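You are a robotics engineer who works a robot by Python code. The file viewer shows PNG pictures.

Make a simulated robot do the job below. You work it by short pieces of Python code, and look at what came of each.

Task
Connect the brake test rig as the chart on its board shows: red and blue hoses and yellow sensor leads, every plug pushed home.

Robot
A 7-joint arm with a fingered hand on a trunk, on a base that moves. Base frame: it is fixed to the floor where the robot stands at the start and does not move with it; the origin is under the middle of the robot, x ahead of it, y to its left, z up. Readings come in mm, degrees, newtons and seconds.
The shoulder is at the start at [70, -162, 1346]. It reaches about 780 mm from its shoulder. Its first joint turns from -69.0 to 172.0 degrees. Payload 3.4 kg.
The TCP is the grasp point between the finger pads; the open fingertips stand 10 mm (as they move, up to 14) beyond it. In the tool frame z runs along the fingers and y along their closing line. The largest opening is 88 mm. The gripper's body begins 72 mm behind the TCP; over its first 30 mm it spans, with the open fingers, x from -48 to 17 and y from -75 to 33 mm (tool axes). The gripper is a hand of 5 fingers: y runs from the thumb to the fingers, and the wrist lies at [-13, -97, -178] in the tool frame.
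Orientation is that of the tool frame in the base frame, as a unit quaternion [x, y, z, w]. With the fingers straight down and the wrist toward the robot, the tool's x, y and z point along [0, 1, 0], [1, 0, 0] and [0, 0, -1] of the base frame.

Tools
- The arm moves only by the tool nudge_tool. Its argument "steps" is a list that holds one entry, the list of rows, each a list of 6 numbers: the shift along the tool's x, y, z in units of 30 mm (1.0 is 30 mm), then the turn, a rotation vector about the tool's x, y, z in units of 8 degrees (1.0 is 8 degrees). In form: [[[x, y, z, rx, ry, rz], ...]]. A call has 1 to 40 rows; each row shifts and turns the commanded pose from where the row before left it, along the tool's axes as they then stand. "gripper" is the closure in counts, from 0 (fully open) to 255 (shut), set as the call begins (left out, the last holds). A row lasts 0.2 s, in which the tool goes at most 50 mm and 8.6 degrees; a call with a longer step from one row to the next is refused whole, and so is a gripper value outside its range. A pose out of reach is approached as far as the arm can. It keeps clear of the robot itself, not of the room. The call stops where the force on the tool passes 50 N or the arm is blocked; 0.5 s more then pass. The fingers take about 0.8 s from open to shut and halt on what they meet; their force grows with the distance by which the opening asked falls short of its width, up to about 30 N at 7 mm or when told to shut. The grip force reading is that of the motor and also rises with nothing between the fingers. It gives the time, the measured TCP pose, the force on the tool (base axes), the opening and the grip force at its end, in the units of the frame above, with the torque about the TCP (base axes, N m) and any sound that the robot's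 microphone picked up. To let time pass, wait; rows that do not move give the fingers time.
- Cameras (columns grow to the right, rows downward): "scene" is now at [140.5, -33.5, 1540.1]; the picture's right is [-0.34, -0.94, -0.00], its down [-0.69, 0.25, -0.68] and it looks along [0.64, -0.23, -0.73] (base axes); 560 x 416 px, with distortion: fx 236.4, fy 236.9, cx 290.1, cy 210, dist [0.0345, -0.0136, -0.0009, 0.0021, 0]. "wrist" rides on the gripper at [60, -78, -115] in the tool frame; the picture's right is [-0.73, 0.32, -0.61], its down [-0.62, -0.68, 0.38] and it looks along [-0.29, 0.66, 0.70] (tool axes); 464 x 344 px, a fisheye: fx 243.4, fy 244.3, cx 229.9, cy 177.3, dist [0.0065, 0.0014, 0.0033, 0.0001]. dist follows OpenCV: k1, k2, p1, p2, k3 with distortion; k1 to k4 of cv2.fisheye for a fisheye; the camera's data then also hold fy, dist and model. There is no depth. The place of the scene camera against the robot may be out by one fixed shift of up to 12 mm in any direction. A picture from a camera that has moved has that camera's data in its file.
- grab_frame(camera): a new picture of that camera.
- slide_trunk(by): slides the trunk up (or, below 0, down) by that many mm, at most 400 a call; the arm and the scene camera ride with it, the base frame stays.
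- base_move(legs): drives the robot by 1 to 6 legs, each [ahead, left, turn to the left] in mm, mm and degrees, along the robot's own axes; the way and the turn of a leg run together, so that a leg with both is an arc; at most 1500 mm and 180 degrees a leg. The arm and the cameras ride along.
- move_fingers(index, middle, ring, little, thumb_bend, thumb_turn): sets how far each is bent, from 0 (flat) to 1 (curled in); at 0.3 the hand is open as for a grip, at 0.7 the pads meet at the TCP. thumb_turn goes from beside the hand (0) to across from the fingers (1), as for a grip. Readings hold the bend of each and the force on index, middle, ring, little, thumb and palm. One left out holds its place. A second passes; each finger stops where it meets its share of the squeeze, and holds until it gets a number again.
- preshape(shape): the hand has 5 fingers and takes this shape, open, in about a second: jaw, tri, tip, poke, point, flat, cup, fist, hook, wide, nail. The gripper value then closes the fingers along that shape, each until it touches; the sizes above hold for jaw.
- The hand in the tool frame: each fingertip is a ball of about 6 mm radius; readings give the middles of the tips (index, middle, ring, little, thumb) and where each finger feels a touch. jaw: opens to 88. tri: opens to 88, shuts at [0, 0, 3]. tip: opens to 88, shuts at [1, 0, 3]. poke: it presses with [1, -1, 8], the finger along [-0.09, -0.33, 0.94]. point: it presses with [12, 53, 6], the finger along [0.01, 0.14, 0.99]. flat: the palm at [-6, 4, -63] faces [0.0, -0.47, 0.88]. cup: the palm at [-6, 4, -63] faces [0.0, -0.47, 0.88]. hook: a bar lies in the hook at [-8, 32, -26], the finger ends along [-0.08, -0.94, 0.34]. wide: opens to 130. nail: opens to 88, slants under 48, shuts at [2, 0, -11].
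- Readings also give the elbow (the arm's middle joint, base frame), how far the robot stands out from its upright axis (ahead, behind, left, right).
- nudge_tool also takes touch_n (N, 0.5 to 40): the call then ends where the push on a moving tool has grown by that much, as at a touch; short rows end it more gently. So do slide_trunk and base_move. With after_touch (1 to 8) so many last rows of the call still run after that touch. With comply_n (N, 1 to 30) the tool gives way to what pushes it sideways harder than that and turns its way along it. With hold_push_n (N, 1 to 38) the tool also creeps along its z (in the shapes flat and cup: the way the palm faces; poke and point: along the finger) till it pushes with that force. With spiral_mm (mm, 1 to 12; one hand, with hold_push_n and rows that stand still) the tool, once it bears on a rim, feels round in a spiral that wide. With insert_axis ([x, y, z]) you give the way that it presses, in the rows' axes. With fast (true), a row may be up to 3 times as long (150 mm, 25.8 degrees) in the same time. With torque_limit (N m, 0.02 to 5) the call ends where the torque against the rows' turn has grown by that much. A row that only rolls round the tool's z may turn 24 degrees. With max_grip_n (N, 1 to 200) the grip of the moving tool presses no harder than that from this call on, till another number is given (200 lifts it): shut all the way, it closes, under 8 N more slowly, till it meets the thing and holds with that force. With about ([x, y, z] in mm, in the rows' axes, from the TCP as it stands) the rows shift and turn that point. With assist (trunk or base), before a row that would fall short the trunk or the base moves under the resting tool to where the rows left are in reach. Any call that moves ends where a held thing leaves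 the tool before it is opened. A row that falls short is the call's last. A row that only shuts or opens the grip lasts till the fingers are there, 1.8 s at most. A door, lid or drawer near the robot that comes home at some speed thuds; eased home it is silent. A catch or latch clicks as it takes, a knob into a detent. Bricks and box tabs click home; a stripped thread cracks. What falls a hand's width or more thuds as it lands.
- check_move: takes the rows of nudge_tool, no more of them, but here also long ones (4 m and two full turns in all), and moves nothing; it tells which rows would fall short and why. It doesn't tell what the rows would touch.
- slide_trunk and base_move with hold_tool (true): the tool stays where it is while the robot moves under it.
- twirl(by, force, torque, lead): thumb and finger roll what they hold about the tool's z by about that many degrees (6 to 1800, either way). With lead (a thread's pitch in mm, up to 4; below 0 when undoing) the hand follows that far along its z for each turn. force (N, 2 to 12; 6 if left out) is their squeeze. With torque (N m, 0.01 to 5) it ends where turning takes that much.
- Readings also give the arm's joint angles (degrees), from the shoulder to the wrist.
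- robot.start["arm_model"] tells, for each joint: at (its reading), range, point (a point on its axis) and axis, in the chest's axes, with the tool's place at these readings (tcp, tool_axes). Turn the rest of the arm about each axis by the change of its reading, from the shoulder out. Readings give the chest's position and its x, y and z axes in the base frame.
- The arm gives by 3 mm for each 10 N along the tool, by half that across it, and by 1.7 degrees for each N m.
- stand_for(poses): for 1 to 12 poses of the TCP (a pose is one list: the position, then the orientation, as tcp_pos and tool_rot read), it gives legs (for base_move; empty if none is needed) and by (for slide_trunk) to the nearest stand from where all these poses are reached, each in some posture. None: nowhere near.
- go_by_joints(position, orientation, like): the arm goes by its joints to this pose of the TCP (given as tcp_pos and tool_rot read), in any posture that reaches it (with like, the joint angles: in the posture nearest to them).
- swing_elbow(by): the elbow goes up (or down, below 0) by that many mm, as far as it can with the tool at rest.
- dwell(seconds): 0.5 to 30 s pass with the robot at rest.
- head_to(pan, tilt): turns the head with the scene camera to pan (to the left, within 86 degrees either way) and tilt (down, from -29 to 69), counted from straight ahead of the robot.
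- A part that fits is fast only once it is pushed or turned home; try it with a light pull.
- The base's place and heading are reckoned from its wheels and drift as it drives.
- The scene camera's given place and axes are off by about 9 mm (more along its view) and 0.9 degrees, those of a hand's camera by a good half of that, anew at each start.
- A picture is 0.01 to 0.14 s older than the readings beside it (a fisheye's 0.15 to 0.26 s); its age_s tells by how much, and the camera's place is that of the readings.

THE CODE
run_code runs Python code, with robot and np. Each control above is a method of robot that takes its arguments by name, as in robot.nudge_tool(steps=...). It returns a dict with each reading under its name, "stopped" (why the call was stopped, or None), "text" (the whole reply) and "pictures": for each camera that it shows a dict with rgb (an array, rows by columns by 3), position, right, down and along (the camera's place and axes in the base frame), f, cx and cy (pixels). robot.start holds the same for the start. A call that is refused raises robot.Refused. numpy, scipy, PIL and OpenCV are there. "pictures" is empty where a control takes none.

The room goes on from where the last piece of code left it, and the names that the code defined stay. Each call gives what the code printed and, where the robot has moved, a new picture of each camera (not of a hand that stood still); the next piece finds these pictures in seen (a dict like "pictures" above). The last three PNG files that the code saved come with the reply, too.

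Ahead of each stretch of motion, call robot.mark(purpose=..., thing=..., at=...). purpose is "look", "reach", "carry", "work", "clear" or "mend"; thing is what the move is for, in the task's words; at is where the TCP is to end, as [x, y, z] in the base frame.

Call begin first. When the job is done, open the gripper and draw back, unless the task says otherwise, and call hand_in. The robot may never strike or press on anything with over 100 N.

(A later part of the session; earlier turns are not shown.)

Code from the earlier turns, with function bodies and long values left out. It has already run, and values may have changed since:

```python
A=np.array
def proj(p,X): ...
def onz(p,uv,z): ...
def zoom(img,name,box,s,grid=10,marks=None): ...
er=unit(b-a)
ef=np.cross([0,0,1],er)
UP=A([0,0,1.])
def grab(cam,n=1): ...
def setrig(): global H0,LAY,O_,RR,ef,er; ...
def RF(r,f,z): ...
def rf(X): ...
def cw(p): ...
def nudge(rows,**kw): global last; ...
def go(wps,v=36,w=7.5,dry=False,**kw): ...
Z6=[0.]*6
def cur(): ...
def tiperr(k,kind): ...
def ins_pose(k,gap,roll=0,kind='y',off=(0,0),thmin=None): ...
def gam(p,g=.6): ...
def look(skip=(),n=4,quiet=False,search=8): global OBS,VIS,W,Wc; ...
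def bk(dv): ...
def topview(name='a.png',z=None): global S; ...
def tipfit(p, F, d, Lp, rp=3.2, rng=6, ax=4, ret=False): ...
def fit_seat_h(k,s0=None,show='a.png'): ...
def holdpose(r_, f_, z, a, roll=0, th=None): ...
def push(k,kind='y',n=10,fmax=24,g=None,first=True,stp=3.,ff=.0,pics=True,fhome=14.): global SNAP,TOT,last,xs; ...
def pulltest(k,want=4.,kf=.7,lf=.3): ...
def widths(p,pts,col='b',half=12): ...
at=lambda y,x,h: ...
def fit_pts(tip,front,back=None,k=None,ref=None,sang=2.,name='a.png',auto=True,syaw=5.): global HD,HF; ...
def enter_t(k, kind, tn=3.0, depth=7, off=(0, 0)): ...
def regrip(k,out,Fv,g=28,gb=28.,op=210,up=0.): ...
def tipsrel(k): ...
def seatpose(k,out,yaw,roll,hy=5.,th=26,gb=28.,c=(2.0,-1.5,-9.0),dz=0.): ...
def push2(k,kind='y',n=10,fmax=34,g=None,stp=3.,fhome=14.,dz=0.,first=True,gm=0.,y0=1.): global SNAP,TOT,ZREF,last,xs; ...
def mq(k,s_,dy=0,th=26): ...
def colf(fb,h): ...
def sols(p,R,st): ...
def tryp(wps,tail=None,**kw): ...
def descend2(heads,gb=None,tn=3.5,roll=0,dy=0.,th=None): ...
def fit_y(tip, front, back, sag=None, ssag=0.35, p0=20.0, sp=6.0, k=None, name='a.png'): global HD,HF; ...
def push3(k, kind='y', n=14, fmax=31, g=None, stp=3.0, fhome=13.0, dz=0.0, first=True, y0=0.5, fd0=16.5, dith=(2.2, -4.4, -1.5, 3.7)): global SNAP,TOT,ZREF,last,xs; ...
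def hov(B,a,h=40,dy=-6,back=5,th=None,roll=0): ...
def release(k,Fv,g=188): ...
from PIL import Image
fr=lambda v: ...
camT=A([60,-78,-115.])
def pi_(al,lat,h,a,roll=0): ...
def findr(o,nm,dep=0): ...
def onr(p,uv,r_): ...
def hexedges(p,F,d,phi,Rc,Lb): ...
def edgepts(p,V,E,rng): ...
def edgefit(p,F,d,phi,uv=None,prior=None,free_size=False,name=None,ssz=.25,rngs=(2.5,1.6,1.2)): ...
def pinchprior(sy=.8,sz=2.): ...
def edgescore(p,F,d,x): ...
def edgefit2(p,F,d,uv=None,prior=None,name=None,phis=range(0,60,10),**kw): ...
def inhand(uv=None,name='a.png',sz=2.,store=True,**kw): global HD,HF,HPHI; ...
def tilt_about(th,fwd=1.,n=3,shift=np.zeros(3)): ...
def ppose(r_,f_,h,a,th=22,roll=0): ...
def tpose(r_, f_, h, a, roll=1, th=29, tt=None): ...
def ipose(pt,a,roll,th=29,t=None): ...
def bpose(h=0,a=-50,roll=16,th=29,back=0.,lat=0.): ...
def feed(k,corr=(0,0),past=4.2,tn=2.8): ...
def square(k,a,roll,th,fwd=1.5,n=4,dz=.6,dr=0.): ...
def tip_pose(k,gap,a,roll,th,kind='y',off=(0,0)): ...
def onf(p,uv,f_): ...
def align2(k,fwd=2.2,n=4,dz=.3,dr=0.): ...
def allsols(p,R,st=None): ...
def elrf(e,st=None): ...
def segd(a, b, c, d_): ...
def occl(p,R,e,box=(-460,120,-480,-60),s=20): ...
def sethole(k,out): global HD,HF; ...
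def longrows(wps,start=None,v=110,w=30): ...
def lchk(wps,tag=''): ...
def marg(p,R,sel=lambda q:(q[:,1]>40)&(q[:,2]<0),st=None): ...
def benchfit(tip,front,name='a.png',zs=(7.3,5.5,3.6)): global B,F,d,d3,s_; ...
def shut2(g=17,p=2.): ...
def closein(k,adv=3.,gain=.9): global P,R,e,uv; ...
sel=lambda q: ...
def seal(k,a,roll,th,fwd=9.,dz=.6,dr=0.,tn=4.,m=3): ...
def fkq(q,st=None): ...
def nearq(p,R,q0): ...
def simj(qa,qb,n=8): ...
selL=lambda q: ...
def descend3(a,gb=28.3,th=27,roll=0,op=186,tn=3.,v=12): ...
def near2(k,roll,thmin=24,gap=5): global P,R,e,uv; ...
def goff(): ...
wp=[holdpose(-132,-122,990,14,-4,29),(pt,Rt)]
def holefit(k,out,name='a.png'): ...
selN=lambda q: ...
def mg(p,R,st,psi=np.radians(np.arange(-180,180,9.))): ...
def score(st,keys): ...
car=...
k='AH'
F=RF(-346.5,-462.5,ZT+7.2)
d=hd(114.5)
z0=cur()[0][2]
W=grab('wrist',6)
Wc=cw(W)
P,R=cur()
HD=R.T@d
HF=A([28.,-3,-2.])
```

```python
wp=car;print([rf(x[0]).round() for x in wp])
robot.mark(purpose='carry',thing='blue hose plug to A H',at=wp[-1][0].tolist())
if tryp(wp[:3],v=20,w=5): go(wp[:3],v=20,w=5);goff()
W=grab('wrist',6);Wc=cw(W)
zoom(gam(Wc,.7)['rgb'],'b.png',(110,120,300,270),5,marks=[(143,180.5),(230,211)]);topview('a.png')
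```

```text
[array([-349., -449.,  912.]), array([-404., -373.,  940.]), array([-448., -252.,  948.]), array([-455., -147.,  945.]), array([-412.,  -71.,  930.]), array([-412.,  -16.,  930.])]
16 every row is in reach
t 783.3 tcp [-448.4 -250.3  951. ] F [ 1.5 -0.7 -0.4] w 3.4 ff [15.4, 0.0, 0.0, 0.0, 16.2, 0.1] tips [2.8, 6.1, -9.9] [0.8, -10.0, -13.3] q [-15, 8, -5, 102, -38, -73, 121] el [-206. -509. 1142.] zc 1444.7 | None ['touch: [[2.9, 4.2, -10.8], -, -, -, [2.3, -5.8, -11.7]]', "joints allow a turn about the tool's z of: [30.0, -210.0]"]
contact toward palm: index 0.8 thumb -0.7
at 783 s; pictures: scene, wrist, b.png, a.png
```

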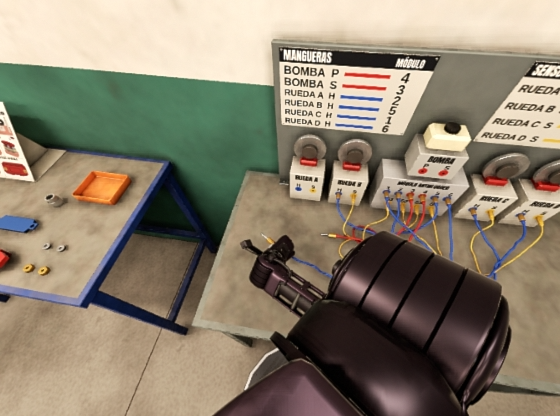

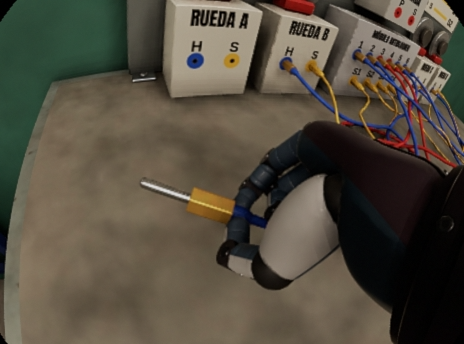

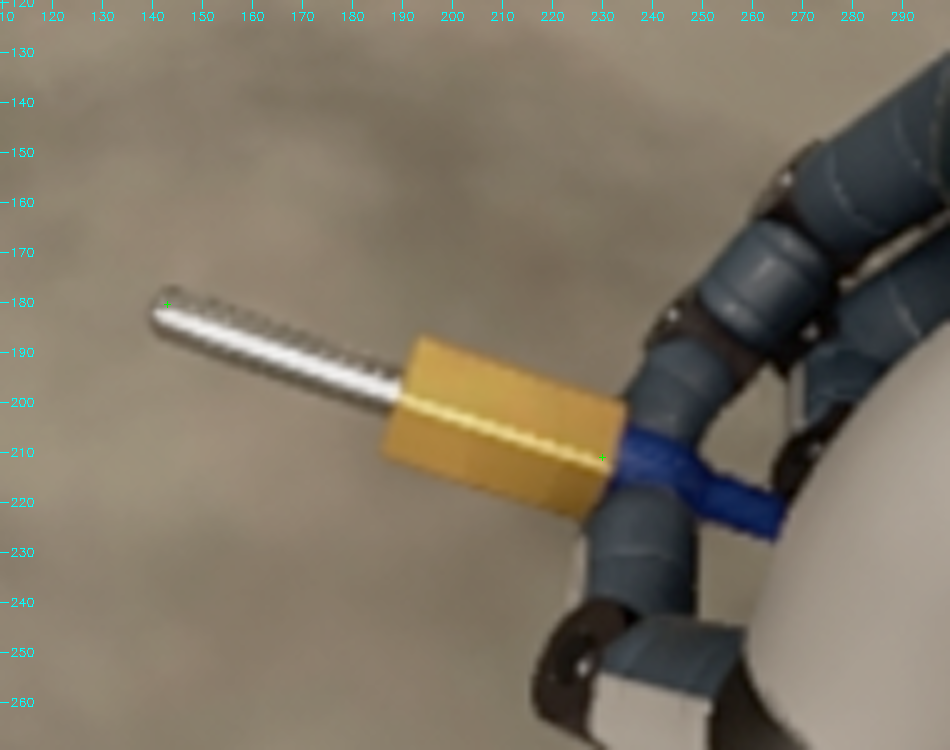

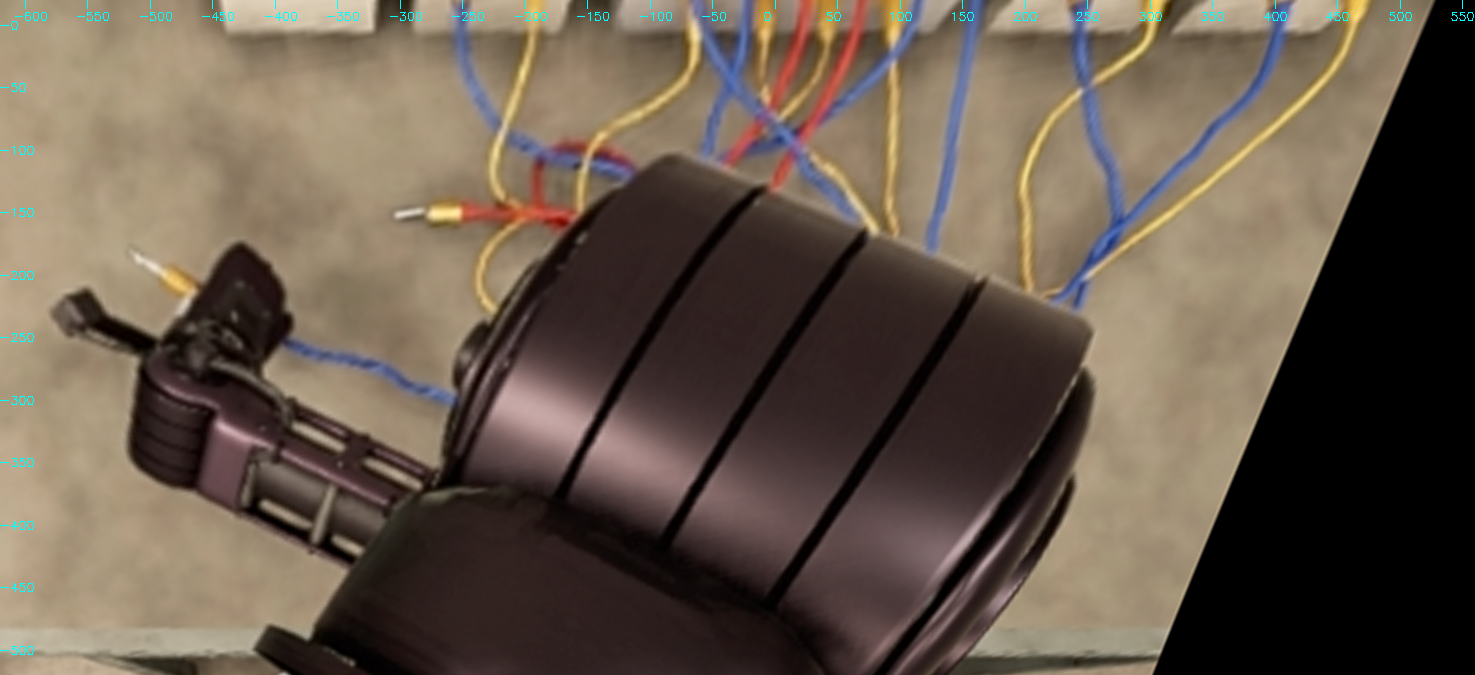

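```python
look(n=8);P,R=cur();uv=tipfit(Wc,P+R@HF,R@HD,30.2)[0];print(uv);inhand(uv,sz=1.,name='c.png')
pt,Rt=ins_pose(k,20,25,'h',thmin=25);print(rf(pt),rf(pt+Rt@camT))
wp=[holdpose(-482,-150,955,42,4,29),holdpose(-465,-105,950,24,14,28),(pt-ef*8,Rt),(pt,Rt)]
tryp(wp,v=20,w=5);lchk(wp+[(pt+ef*55,Rt)])
```

```text
vis [-448.8 -249.4  950.7] cam [-495.1 -312.6 1078.1] {'AH': [-0.0, -0.0], 'AS': [0.0, 0.1], 'P': [0.0, -0.1], 'S': [0.0, -0.0]} []
[146.4 183.8]
F [28.4 -5.9 -0.9] pitch 25.2 yaw -6.5 pinch-fingers [ 0.7 -0.7 -1.6] back 28.9 tip [56.3 -9.4 12.2] size [59.3  7.7 23.8 27. ] sd [0.6 1.  0.7 1. ] med 0.14 uv [146.3 183.7]
[-410.   -76.   927.3] [-425.3  -62.  1077.3]
18 every row is in reach
 6 every row is in reach
at 783 s; pictures: scene, wrist, c.png
```

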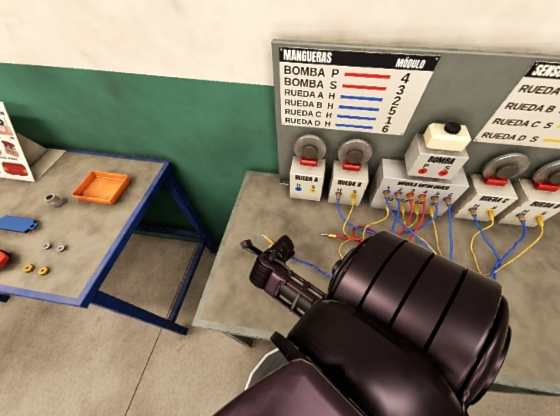

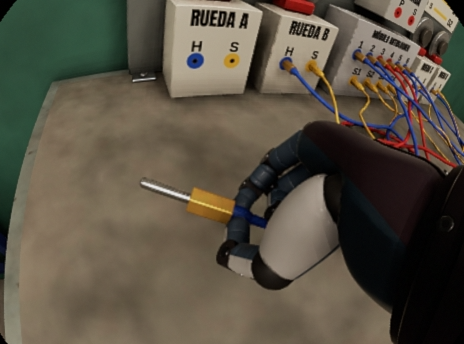

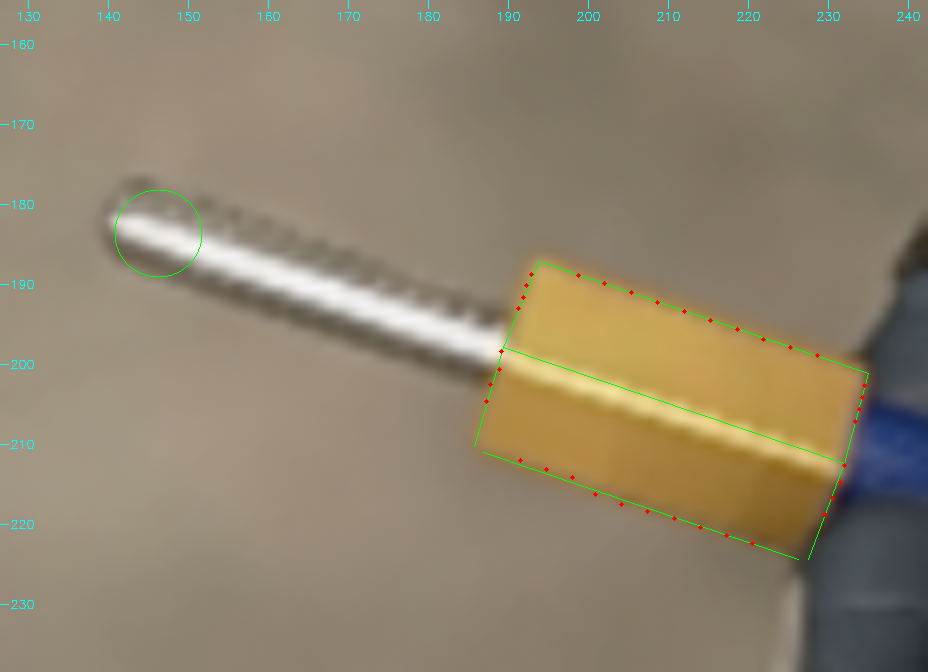

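```python
inhand((144.7,182.5),sz=1.,name='c.png')
pt,Rt=ins_pose(k,20,25,'h',thmin=25);print(rf(pt),rf(pt+Rt@camT))
wp=[holdpose(-482,-150,955,42,4,29),holdpose(-465,-105,950,24,14,28),(pt-ef*6,Rt),(pt,Rt)]
robot.mark(purpose='carry',thing='blue hose plug to A H',at=pt.tolist())
go(wp,v=20,w=5);goff()
look(n=8);P,R=cur();uv=tipfit(Wc,P+R@HF,R@HD,30.2)[0];print(uv);inhand(uv,sz=1.,name='c.png');e=tiperr(k,'h')
c=proj(Wc,RF(*LAY[k]));zoom(gam(Wc,.6)['rgb'],'b.png',(c[0]-30,c[1]-30,c[0]+130,c[1]+90),6,marks=[c,proj(Wc,RF(*LAY[k])-ef*(3.2-e[1])),uv]);topview('a.png')
```

```text
F [29.1 -6.7 -2.1] pitch 21.9 yaw -8.2 pinch-fingers [ 0.4 -0.6 -1.3] back 29.3 tip [ 57.6 -11.1   9.3] size [58.6  7.6 23.6 27. ] sd [0.5 0.7 0.7 1. ] med 0.18 uv [144.7 182.5]
[-411.2  -76.3  924.5] [-426.9  -59.9 1074.1]
t 787.8 tcp [-409.4  -77.9  923.7] F [-0.3 -0.3 -0.7] w 3.4 ff [15.5, 0.1, 0.1, 0.1, 16.3, 0.1] tips [2.8, 6.1, -9.9] [0.8, -10.0, -13.3] q [20, 13, 27, 59, -21, -78, 141] el [-329. -380. 1172.] zc 1445.3 | None ['touch: [[3.3, 4.1, -10.3], -, -, -, [2.4, -6.5, -12.5]]', "joints allow a turn about the tool's z of: [120.0, -170.0]"]
contact toward palm: index 0.6 thumb 0.0
vis [-409.8  -76.6  924.5] cam [-428.1  -61.  1072. ] {'AH': [-0.0, -0.1], 'AS': [0.1, 0.1]} []
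[143.8 184.9]
F [28.8 -7.2 -1.7] pitch 21.2 yaw -10.7 pinch-fingers [ 0.2  0.2 -0.5] back 29.2 tip [ 57.2 -13.    9.3] size [44.1  7.6 23.4 27. ] sd [0.1 0.6 0.3 1. ] med 0.15 uv [143.7 185.1]
tip-socket [-0.09, -20.5, 0.8] yaw 0.3 pitch 4.9
at 788 s; pictures: scene, wrist, c.png, b.png, a.png
```

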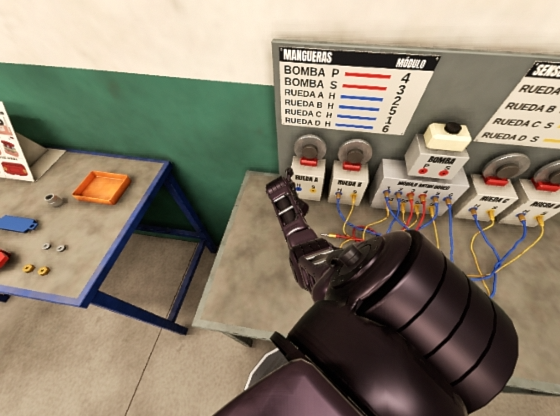

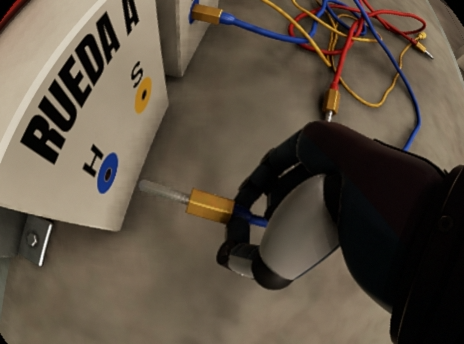

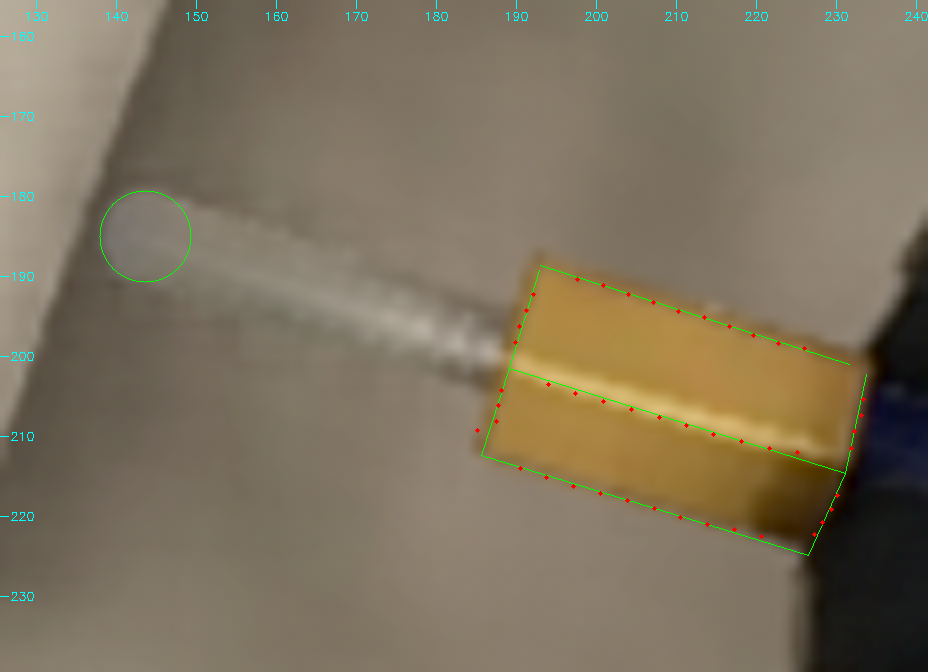

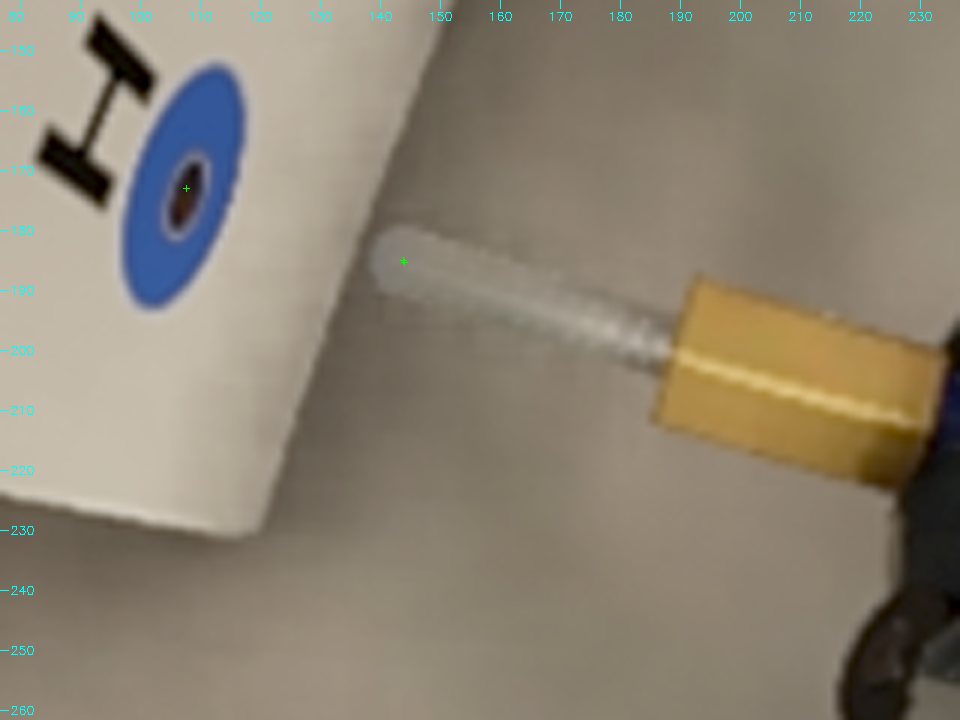

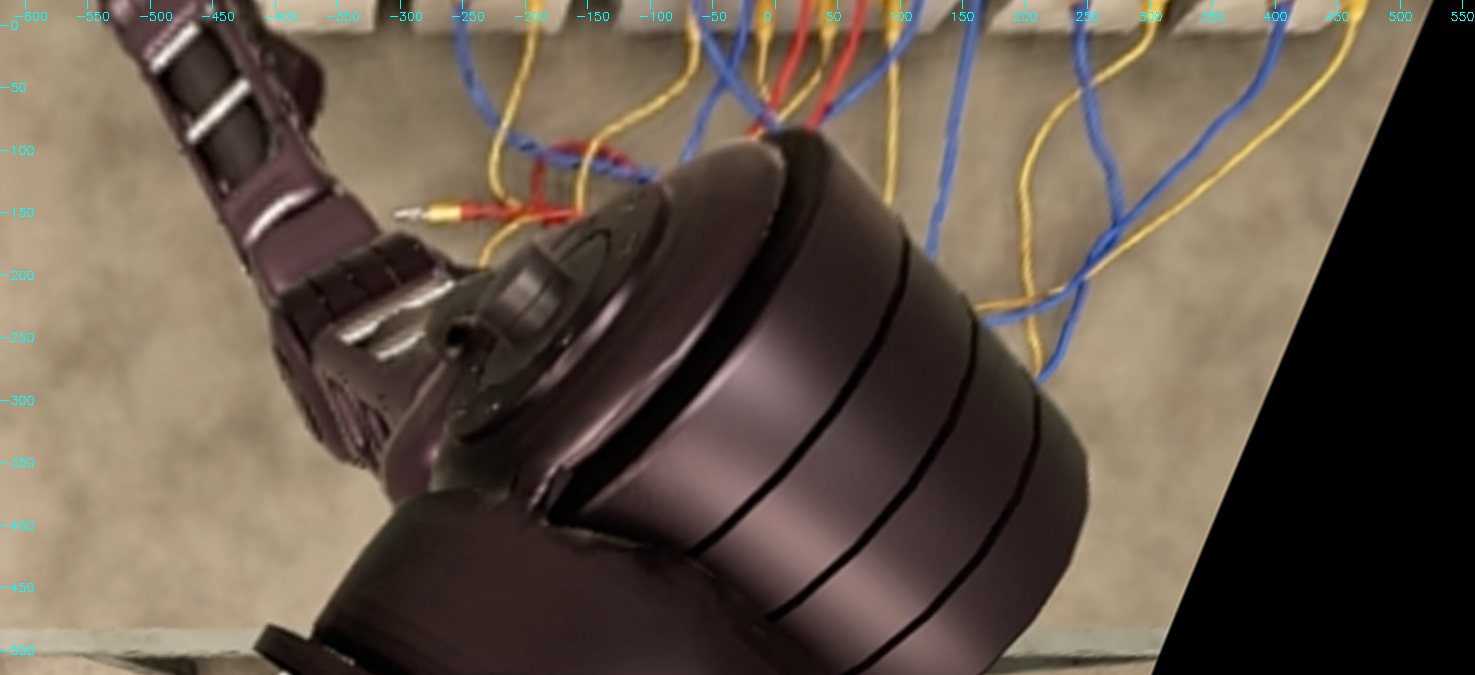

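```python
near2(k,25,thmin=23.5);goff()
```

```text
t 789.2 tcp [-410.4  -63.2  924.4] F [-0.1 -0.2  0.6] w 3.4 ff [15.5, 0.1, 0.1, 0.0, 16.3, 0.0] tips [2.8, 6.1, -9.9] [0.8, -10.0, -13.3] q [24, 16, 28, 52, -20, -78, 141] el [-339. -357. 1189.] zc 1445.3 | None ['touch: [[3.3, 3.7, -10.7], -, -, -, [2.1, -5.9, -11.8]]', "joints allow a turn about the tool's z of: [60.0, -130.0]"]
vis [-410.6  -63.3  925.3] cam [-427.2  -40.9 1072.2] {'AH': [-0.1, -0.0], 'AS': [0.1, 0.0]} []
[143.2 185.1]
F [29.1 -7.5 -2.4] pitch 21.4 yaw -11.8 pinch-fingers [ 0.6  0.5 -1.3] back 29.3 tip [ 57.3 -13.8   8.7] size [-13.1   7.7  23.3  27. ] sd [0.1 0.6 0.4 1.1] med 0.18 uv [143.1 185.4]
tip-socket [-0.03, -6.54, 0.03] yaw 0.1 pitch 2.6
contact toward palm: index 0.9 thumb -0.8
at 789 s; pictures: scene, wrist, c.png, b.png
```

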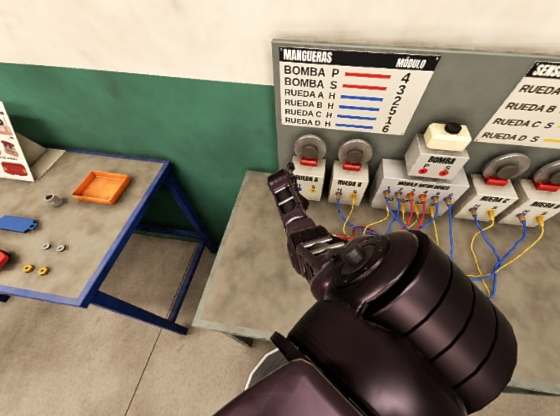

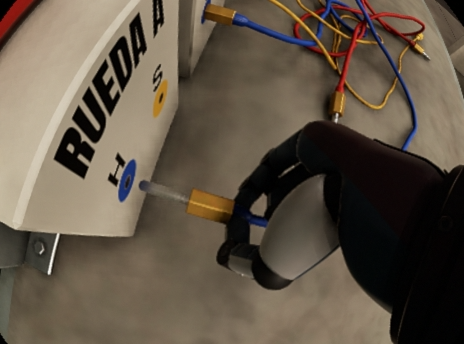

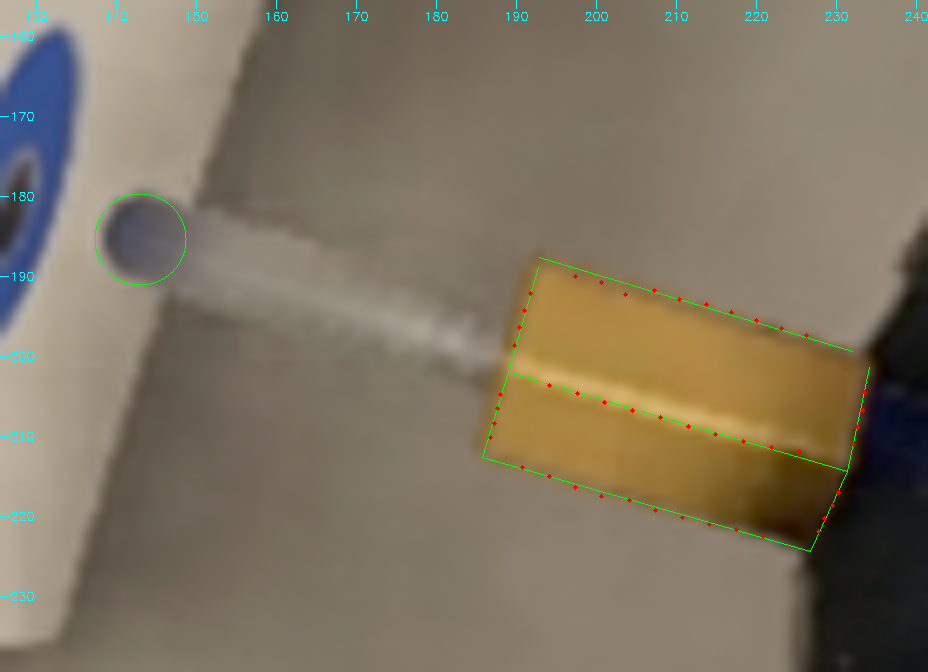

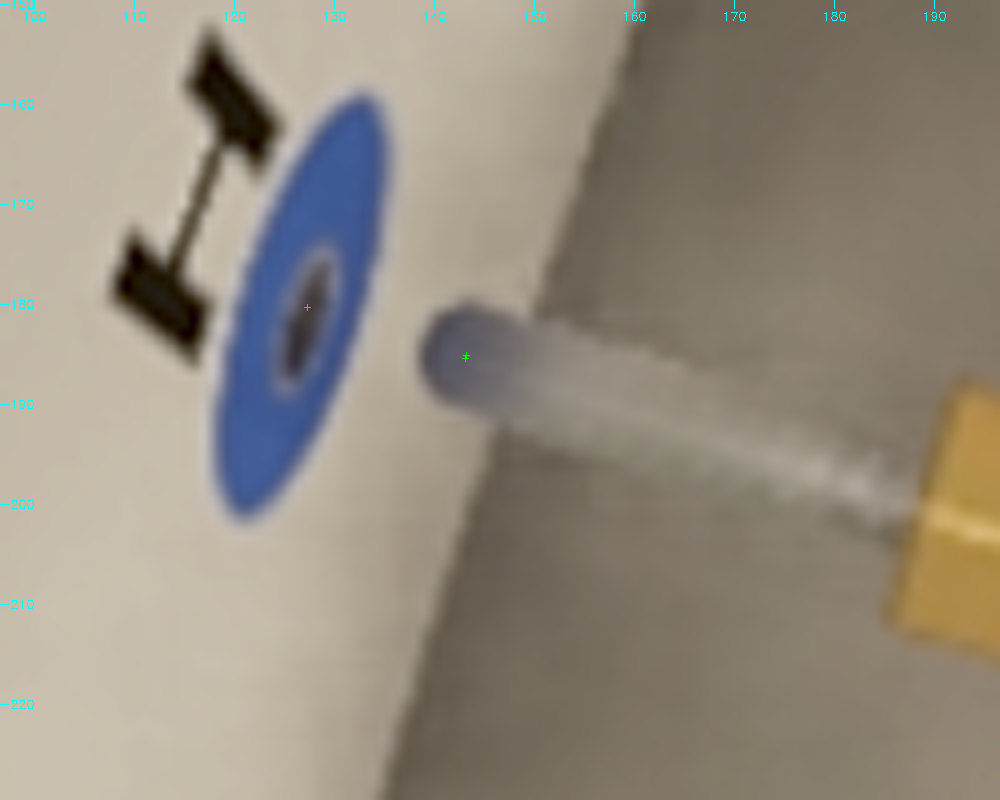

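```python
def onface(p,uv,f0=0.):
    a=onz(p,A(uv,float),p['position'][2]-100)-p['position'];t=(f0-rf(p['position'])[1])/(a@ef);return rf(p['position']+a*t)
for uv_ in((127.1,181.6),(127.3,180.3)): print(onface(Wc,uv_)-LAY[k])
for u in((143.2,185.1),(143.9,185.3)):
    inhand(u,sz=1.,name='c.png',store=False)
c=proj(Wc,RF(*LAY[k]));th_=np.linspace(0,2*np.pi,17)
zoom(gam(Wc,.6)['rgb'],'b.png',(c[0]-20,c[1]-25,c[0]+30,c[1]+25),18,marks=[proj(Wc,RF(*LAY[k])+(er*np.cos(t)+UP*np.sin(t))*r_) for t in th_ for r_ in(3.6,12.5)])
```

```text
[-0.6 -0.  -0.6]
[ 0.   0.  -0.2]
F [29.1 -7.5 -2.4] pitch 21.5 yaw -11.7 pinch-fingers [ 0.6  0.4 -1.3] back 29.3 tip [ 57.3 -13.8   8.8] size [46.8  7.7 23.3 27. ] sd [0.1 0.6 0.4 1.1] med 0.17 uv [143.1 185.5]
F [28.8 -7.1 -1.9] pitch 22.7 yaw -11.0 pinch-fingers [ 0.6  0.4 -1.3] back 29.1 tip [ 56.9 -13.    9.8] size [47.   7.7 23.3 27. ] sd [0.1 0.6 0.4 1. ] med 0.12 uv [143.8 185.6]
at 789 s; pictures: c.png, b.png
```

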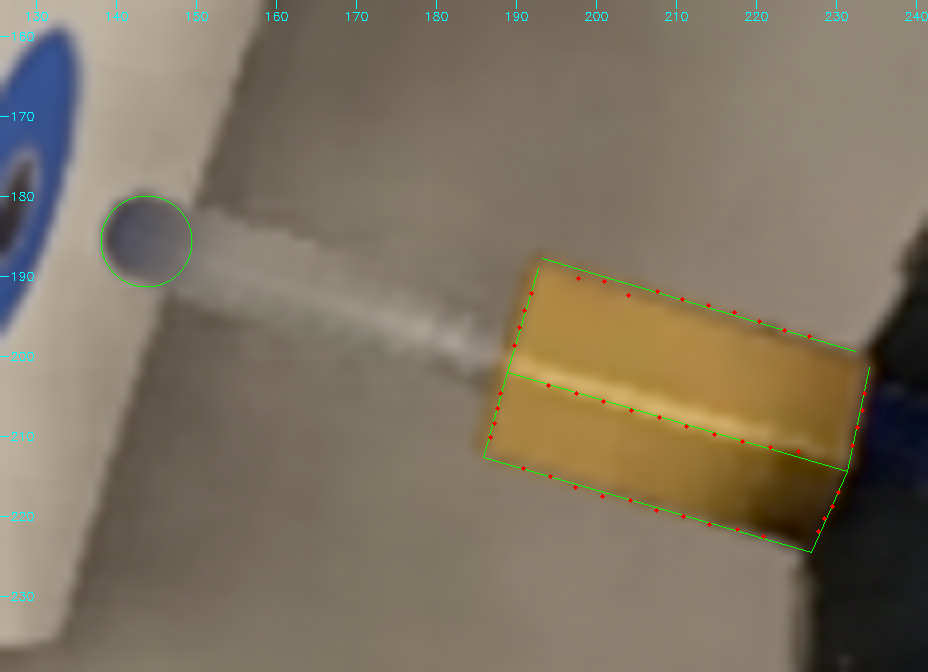

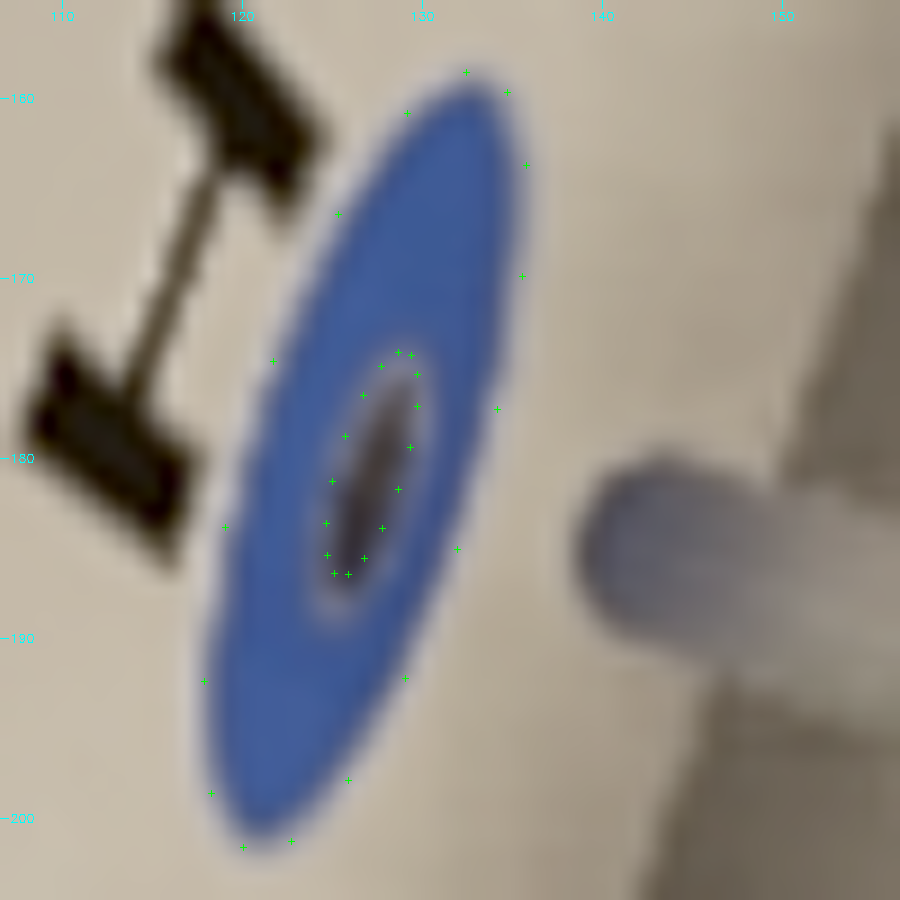

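```python
inhand((143.7,185.3),sz=1.,name='c.png');e=tiperr(k,'h')
feed(k,(-.7-e[0],-.3-e[2]));goff()
```

```text
F [28.9 -7.2 -2. ] pitch 22.4 yaw -11.2 pinch-fingers [ 0.6  0.4 -1.3] back 29.1 tip [ 57.  -13.2   9.6] size [46.9  7.7 23.3 27. ] sd [0.1 0.6 0.3 1. ] med 0.12 uv [143.6 185.6]
tip-socket [0.11, -6.62, -1.05] yaw -0.0 pitch 1.5
t 791.4 tcp [-411.8  -52.5  925.4] F [0.2 0.7 0.4] w 3.4 ff [15.5, 0.0, 0.0, 0.0, 16.3, 0.0] tips [2.8, 6.1, -9.9] [0.8, -10.0, -13.3] q [27, 17, 28, 47, -20, -75, 141] el [-344. -346. 1199.] zc 1445.3 | None ['touch: [[3.3, 3.6, -10.7], -, -, -, [1.8, -5.6, -11.7]]', "joints allow a turn about the tool's z of: [40.0, -130.0]"]
vis [-411.8  -51.8  925.3] cam [-428.4  -29.9 1072.3] {'AS': [0.0, -0.0]} []
tip-socket [-1.16, 4.81, -0.85] yaw 0.0 pitch 1.7
F [0.2 0.7 0.4] M about hole [ 38.1 -13.8  34.7]
index [  4.9 -54.4  -8.2] thumb [ -9.1 -54.6   0.7] mid [ -2.1 -54.5  -3.8]
contact toward palm: index 0.9 thumb -1.0
at 791 s; pictures: scene, wrist, c.png, b.png
```

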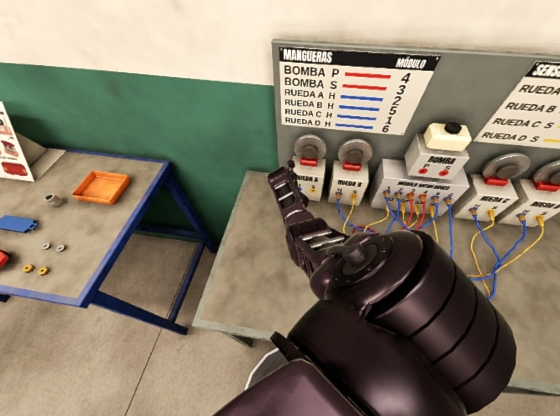

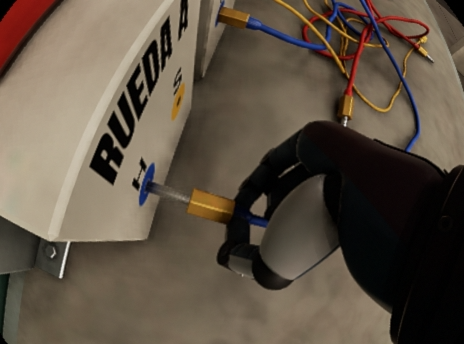

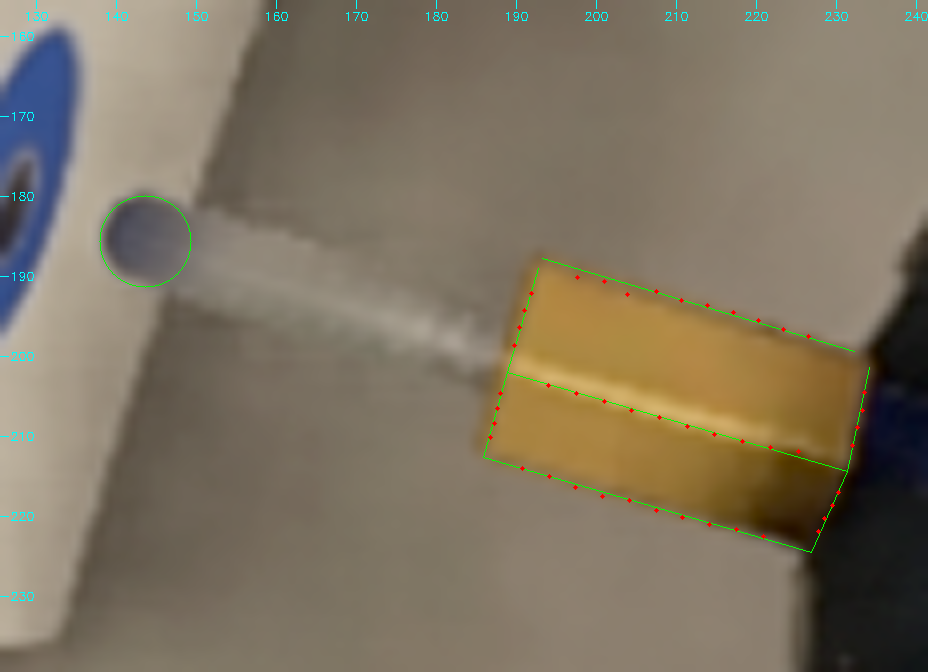

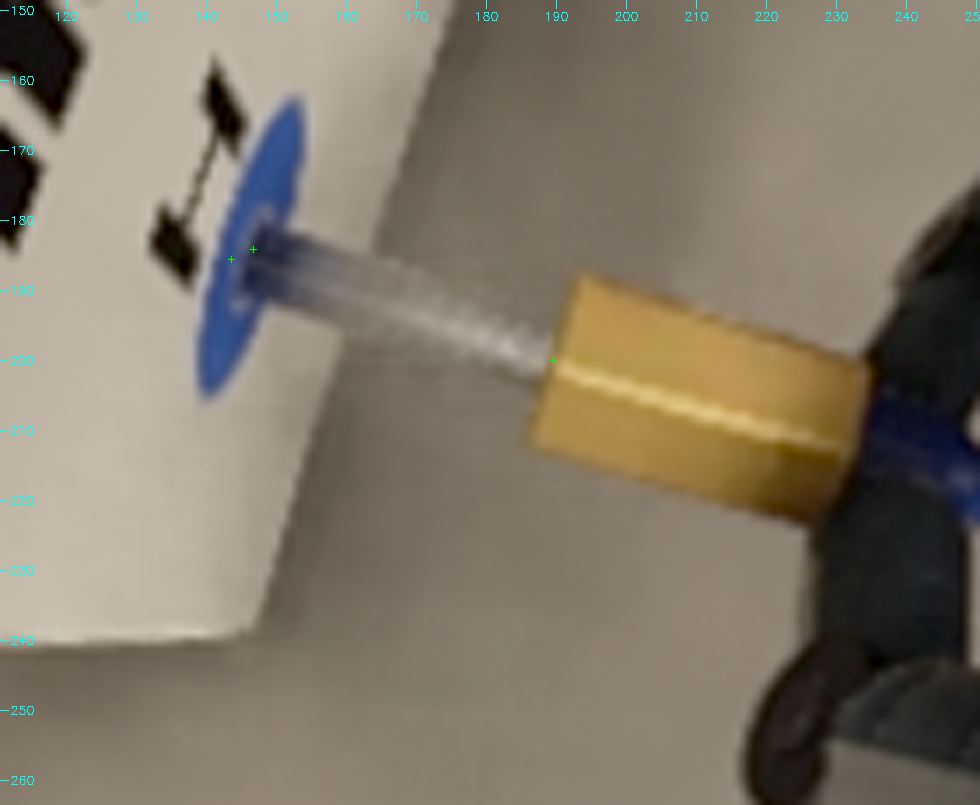

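```python
P,R=cur();x_=R@A([np.cos(np.radians(24)),0,np.sin(np.radians(24))])@RR;print('hand heading',np.degrees(np.arctan2(-x_[0],x_[1])),x_)
seal(k,-5,25,25,fwd=7.5,dz=-.4,dr=-1.2);goff()
c=proj(Wc,RF(*LAY[k]));zoom(gam(Wc,.6)['rgb'],'b.png',(c[0]-35,c[1]-35,c[0]+105,c[1]+80),7,marks=[c])
```

```text
hand heading -9.542987834321858 [ 0.2  1.  -0.1]
cam at seat [-426.5  -18.3 1079.4] every row is in reach

t 793.3 tcp [-408.8  -45.7  928.3] F [ 0.1 -1.1 -2. ] w 3.6 ff [17.2, 0.0, 0.1, 0.1, 15.7, 0.0] tips [2.8, 6.1, -9.9] [1.8, -9.5, -13.3] q [23, 16, 26, 52, -20, -72, 140] el [-334. -360. 1183.] zc 1445.3 | stopped in row 5: the force on the tool changed by as much as was asked; the commanded pose now lies on the row's line, as far along as the tool got ['touch: [[2.7, 4.0, -9.9], -, -, -, [2.9, -6.0, -10.9]]', "joints allow a turn about the tool's z of: [60.0, -140.0]", "stopped in row 5: the force on the tool changed by as much as was asked; the commanded pose now lies on the row's line, as far along as the tool got"]
index [  6.4 -47.2  -5.2] thumb [ -6.8 -48.3   3.8] mid [ -0.2 -47.8  -0.7]
F [ 0.1 -1.1 -2. ] M about hole [59.4  7.1 -0.9]
contact toward palm: index -0.0 thumb -1.6
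at 793 s; pictures: scene, wrist, b.png
```

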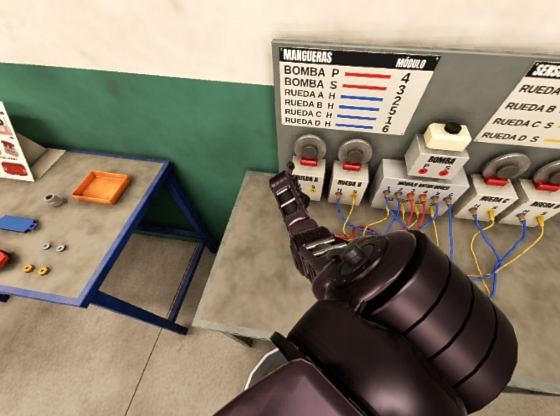

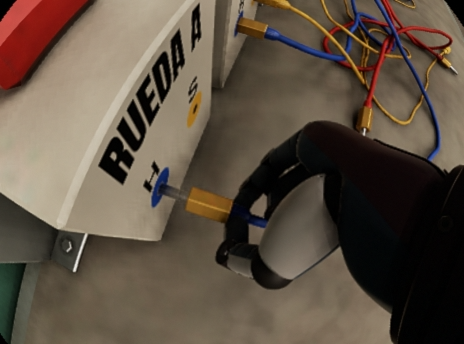

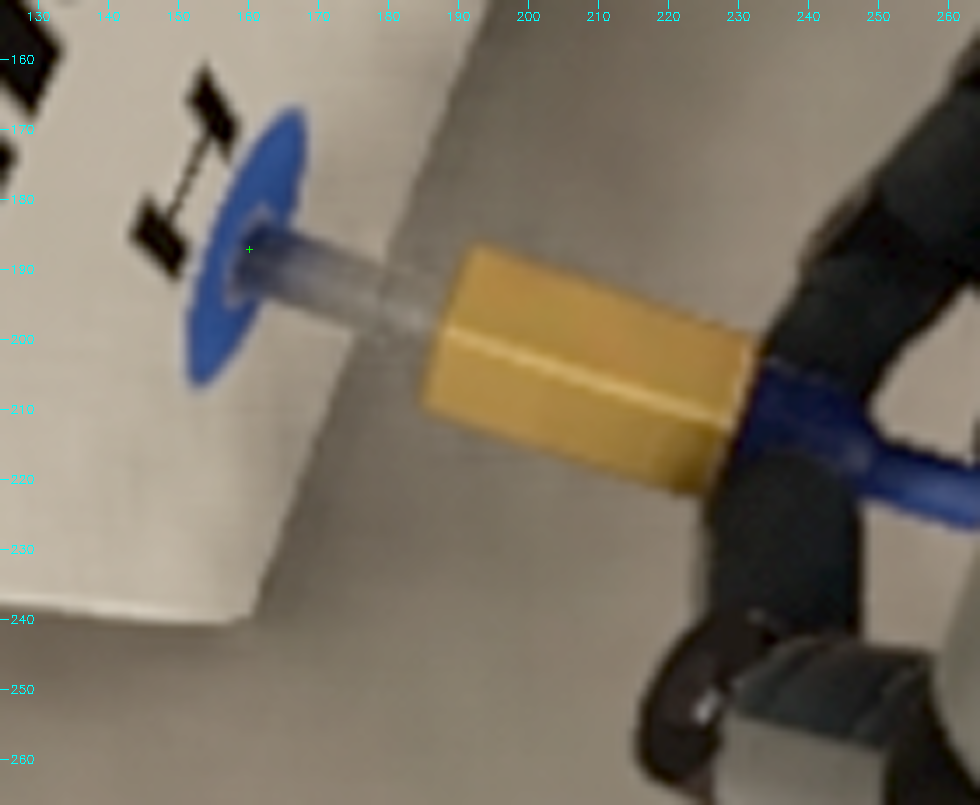

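```python
sethole(k,18.6)
push(k,'h',n=9,g=18,stp=[5,5.5,5.5,5,4.5,4,3.5,3,3]);goff()
```

```text
F [ 0.1 -1.1 -2. ] M about hole [59.4  7.1 -0.9]
t 794.0 tcp [-410.1  -42.1  928.6] w 2.8 ff 20.5 15.4   | F [ 0.6 -3.1 -1.6] M about hole [24.7 28.9 -4.4]
seat: out 14.8 yaw 0.7 lat -0.2 grip back 29.3 phi 42
t 794.7 tcp [-411.7  -39.8  928.8] w 2.8 ff 25.0 15.8   | F [ 1.1 -8.1 -1. ] M about hole [-41.8  31.3 -10.9]
seat: out 12.0 yaw -0.0 lat -0.4 grip back 29.2 phi 42
t 795.4 tcp [-410.1  -38.1  927.8] w 3.0 ff 29.7 16.7   | F [ -0.2 -13.7  -1. ] M about hole [-91.8 -26.3 -49.8]
seat: out 10.0 yaw 0.2 lat -0.3 grip back 29.1 phi 42
t 796.1 tcp [-411.3  -30.2  928.3] w 3.0 ff 25.5 15.0   | F [ 0.9 -9.7 -2. ] M about hole [-29.3  23.6 -24.1]
seat: out 2.9 yaw 0.1 lat -0.7 grip back 29.1 phi 36
t 796.8 tcp [-410.9  -27.2  928.6] w 2.9 ff 30.7 15.0  snap | F [  1.  -13.6  -3.2] M about hole [-29.6  26.3  -2.8]
seat: out 1.8 yaw -0.0 lat -0.4 grip back 28.7 phi 36
t 797.5 tcp [-410.9  -27.1  928.5] w 3.0 ff 34.8 15.1   | F [  0.5 -18.7  -3.8] M about hole [-62.6 -29.1 -18.6]
seat: out 1.5 yaw 0.1 lat -0.4 grip back 28.5 phi 36
snap True commanded [-0.8 28.5  1. ]
contact toward palm: index -2.7 thumb -0.5
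at 798 s; pictures: scene, wrist, a.png
```

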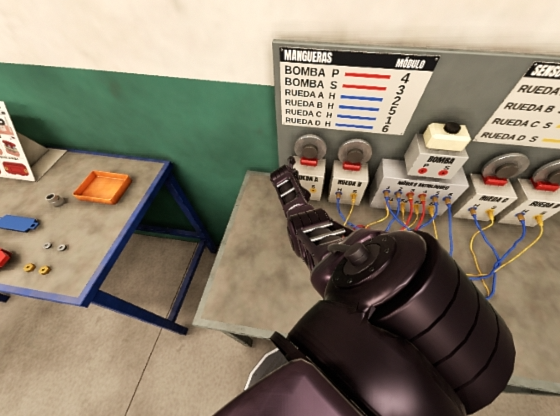

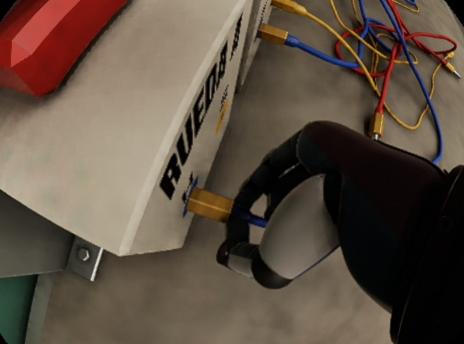

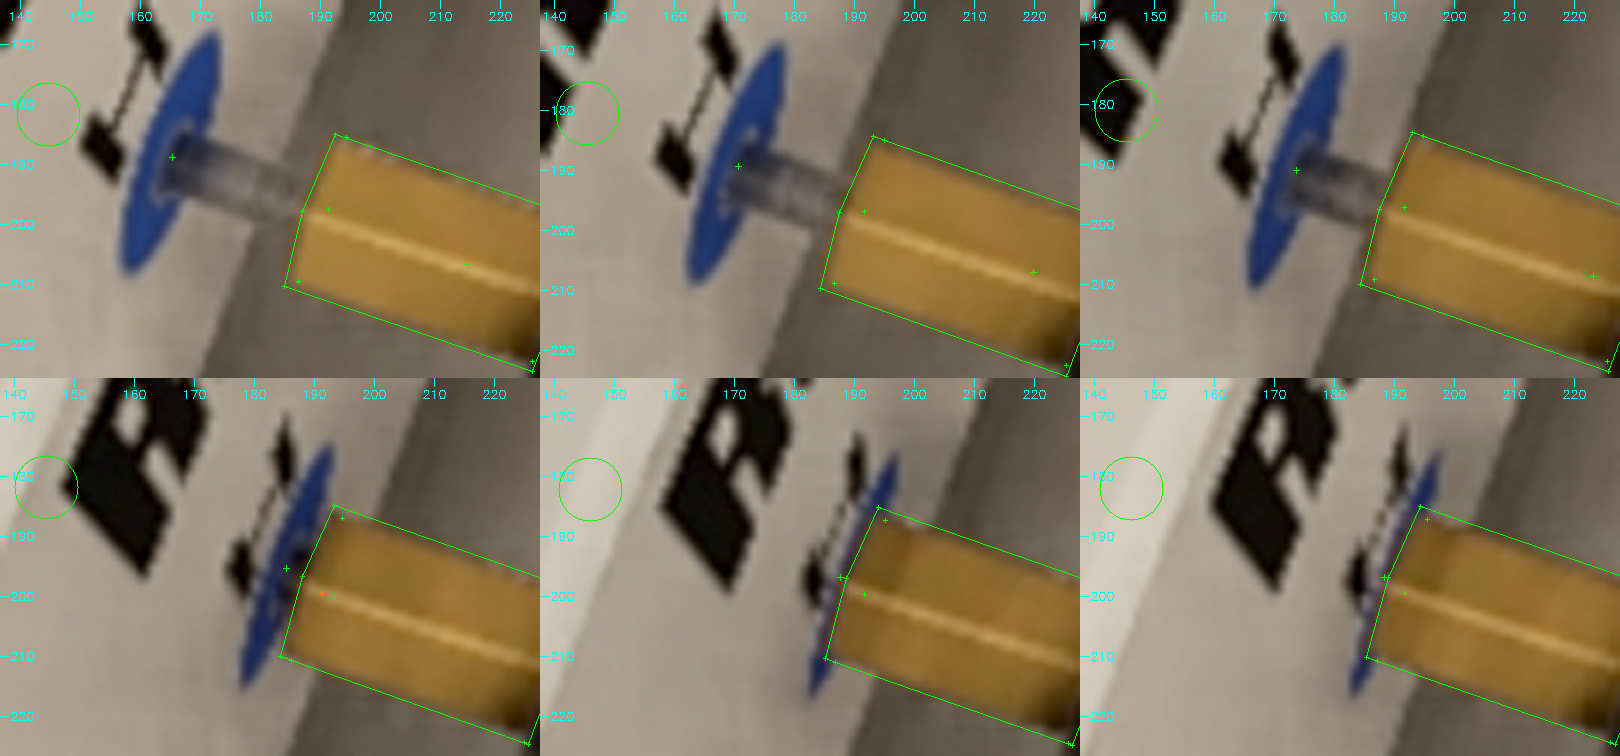

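```python
Fv=pulltest(k,4,.62);goff();look(n=4,quiet=True);xs,im=fit_seat_h(k,None,None);Image.fromarray(im).save('a.png')
```

```text
F [  0.5 -18.7  -3.8] M about hole [-58.2 -29.1 -18.1]
t 798.8 tcp [-410.7  -28.2  930.1] F [ 1.8  5.2 -1.3] w 2.7 ff [16.6, 0.1, 0.1, 0.0, 14.4, 0.0] tips [3.2, 6.9, -10.5] [1.2, -8.8, -12.6] q [27, 18, 26, 46, -21, -69, 140] el [-339. -342. 1198.] zc 1445.3 | None ['mean force: [3.78, -2.59, -1.73]', 'touch: [[2.7, 3.8, -9.9], -, -, -, [3.1, -6.1, -11.1]]', "joints allow a turn about the tool's z of: [40.0, -130.0]"]
F [ 1.4  4.8 -1.5] M about hole [44.4 -6.6 53.5]
contact toward palm: index -0.8 thumb -0.5
seat: out 2.3 yaw 0.3 lat -0.2 grip back 29.8 phi 36
at 799 s; pictures: scene, wrist, a.png
```

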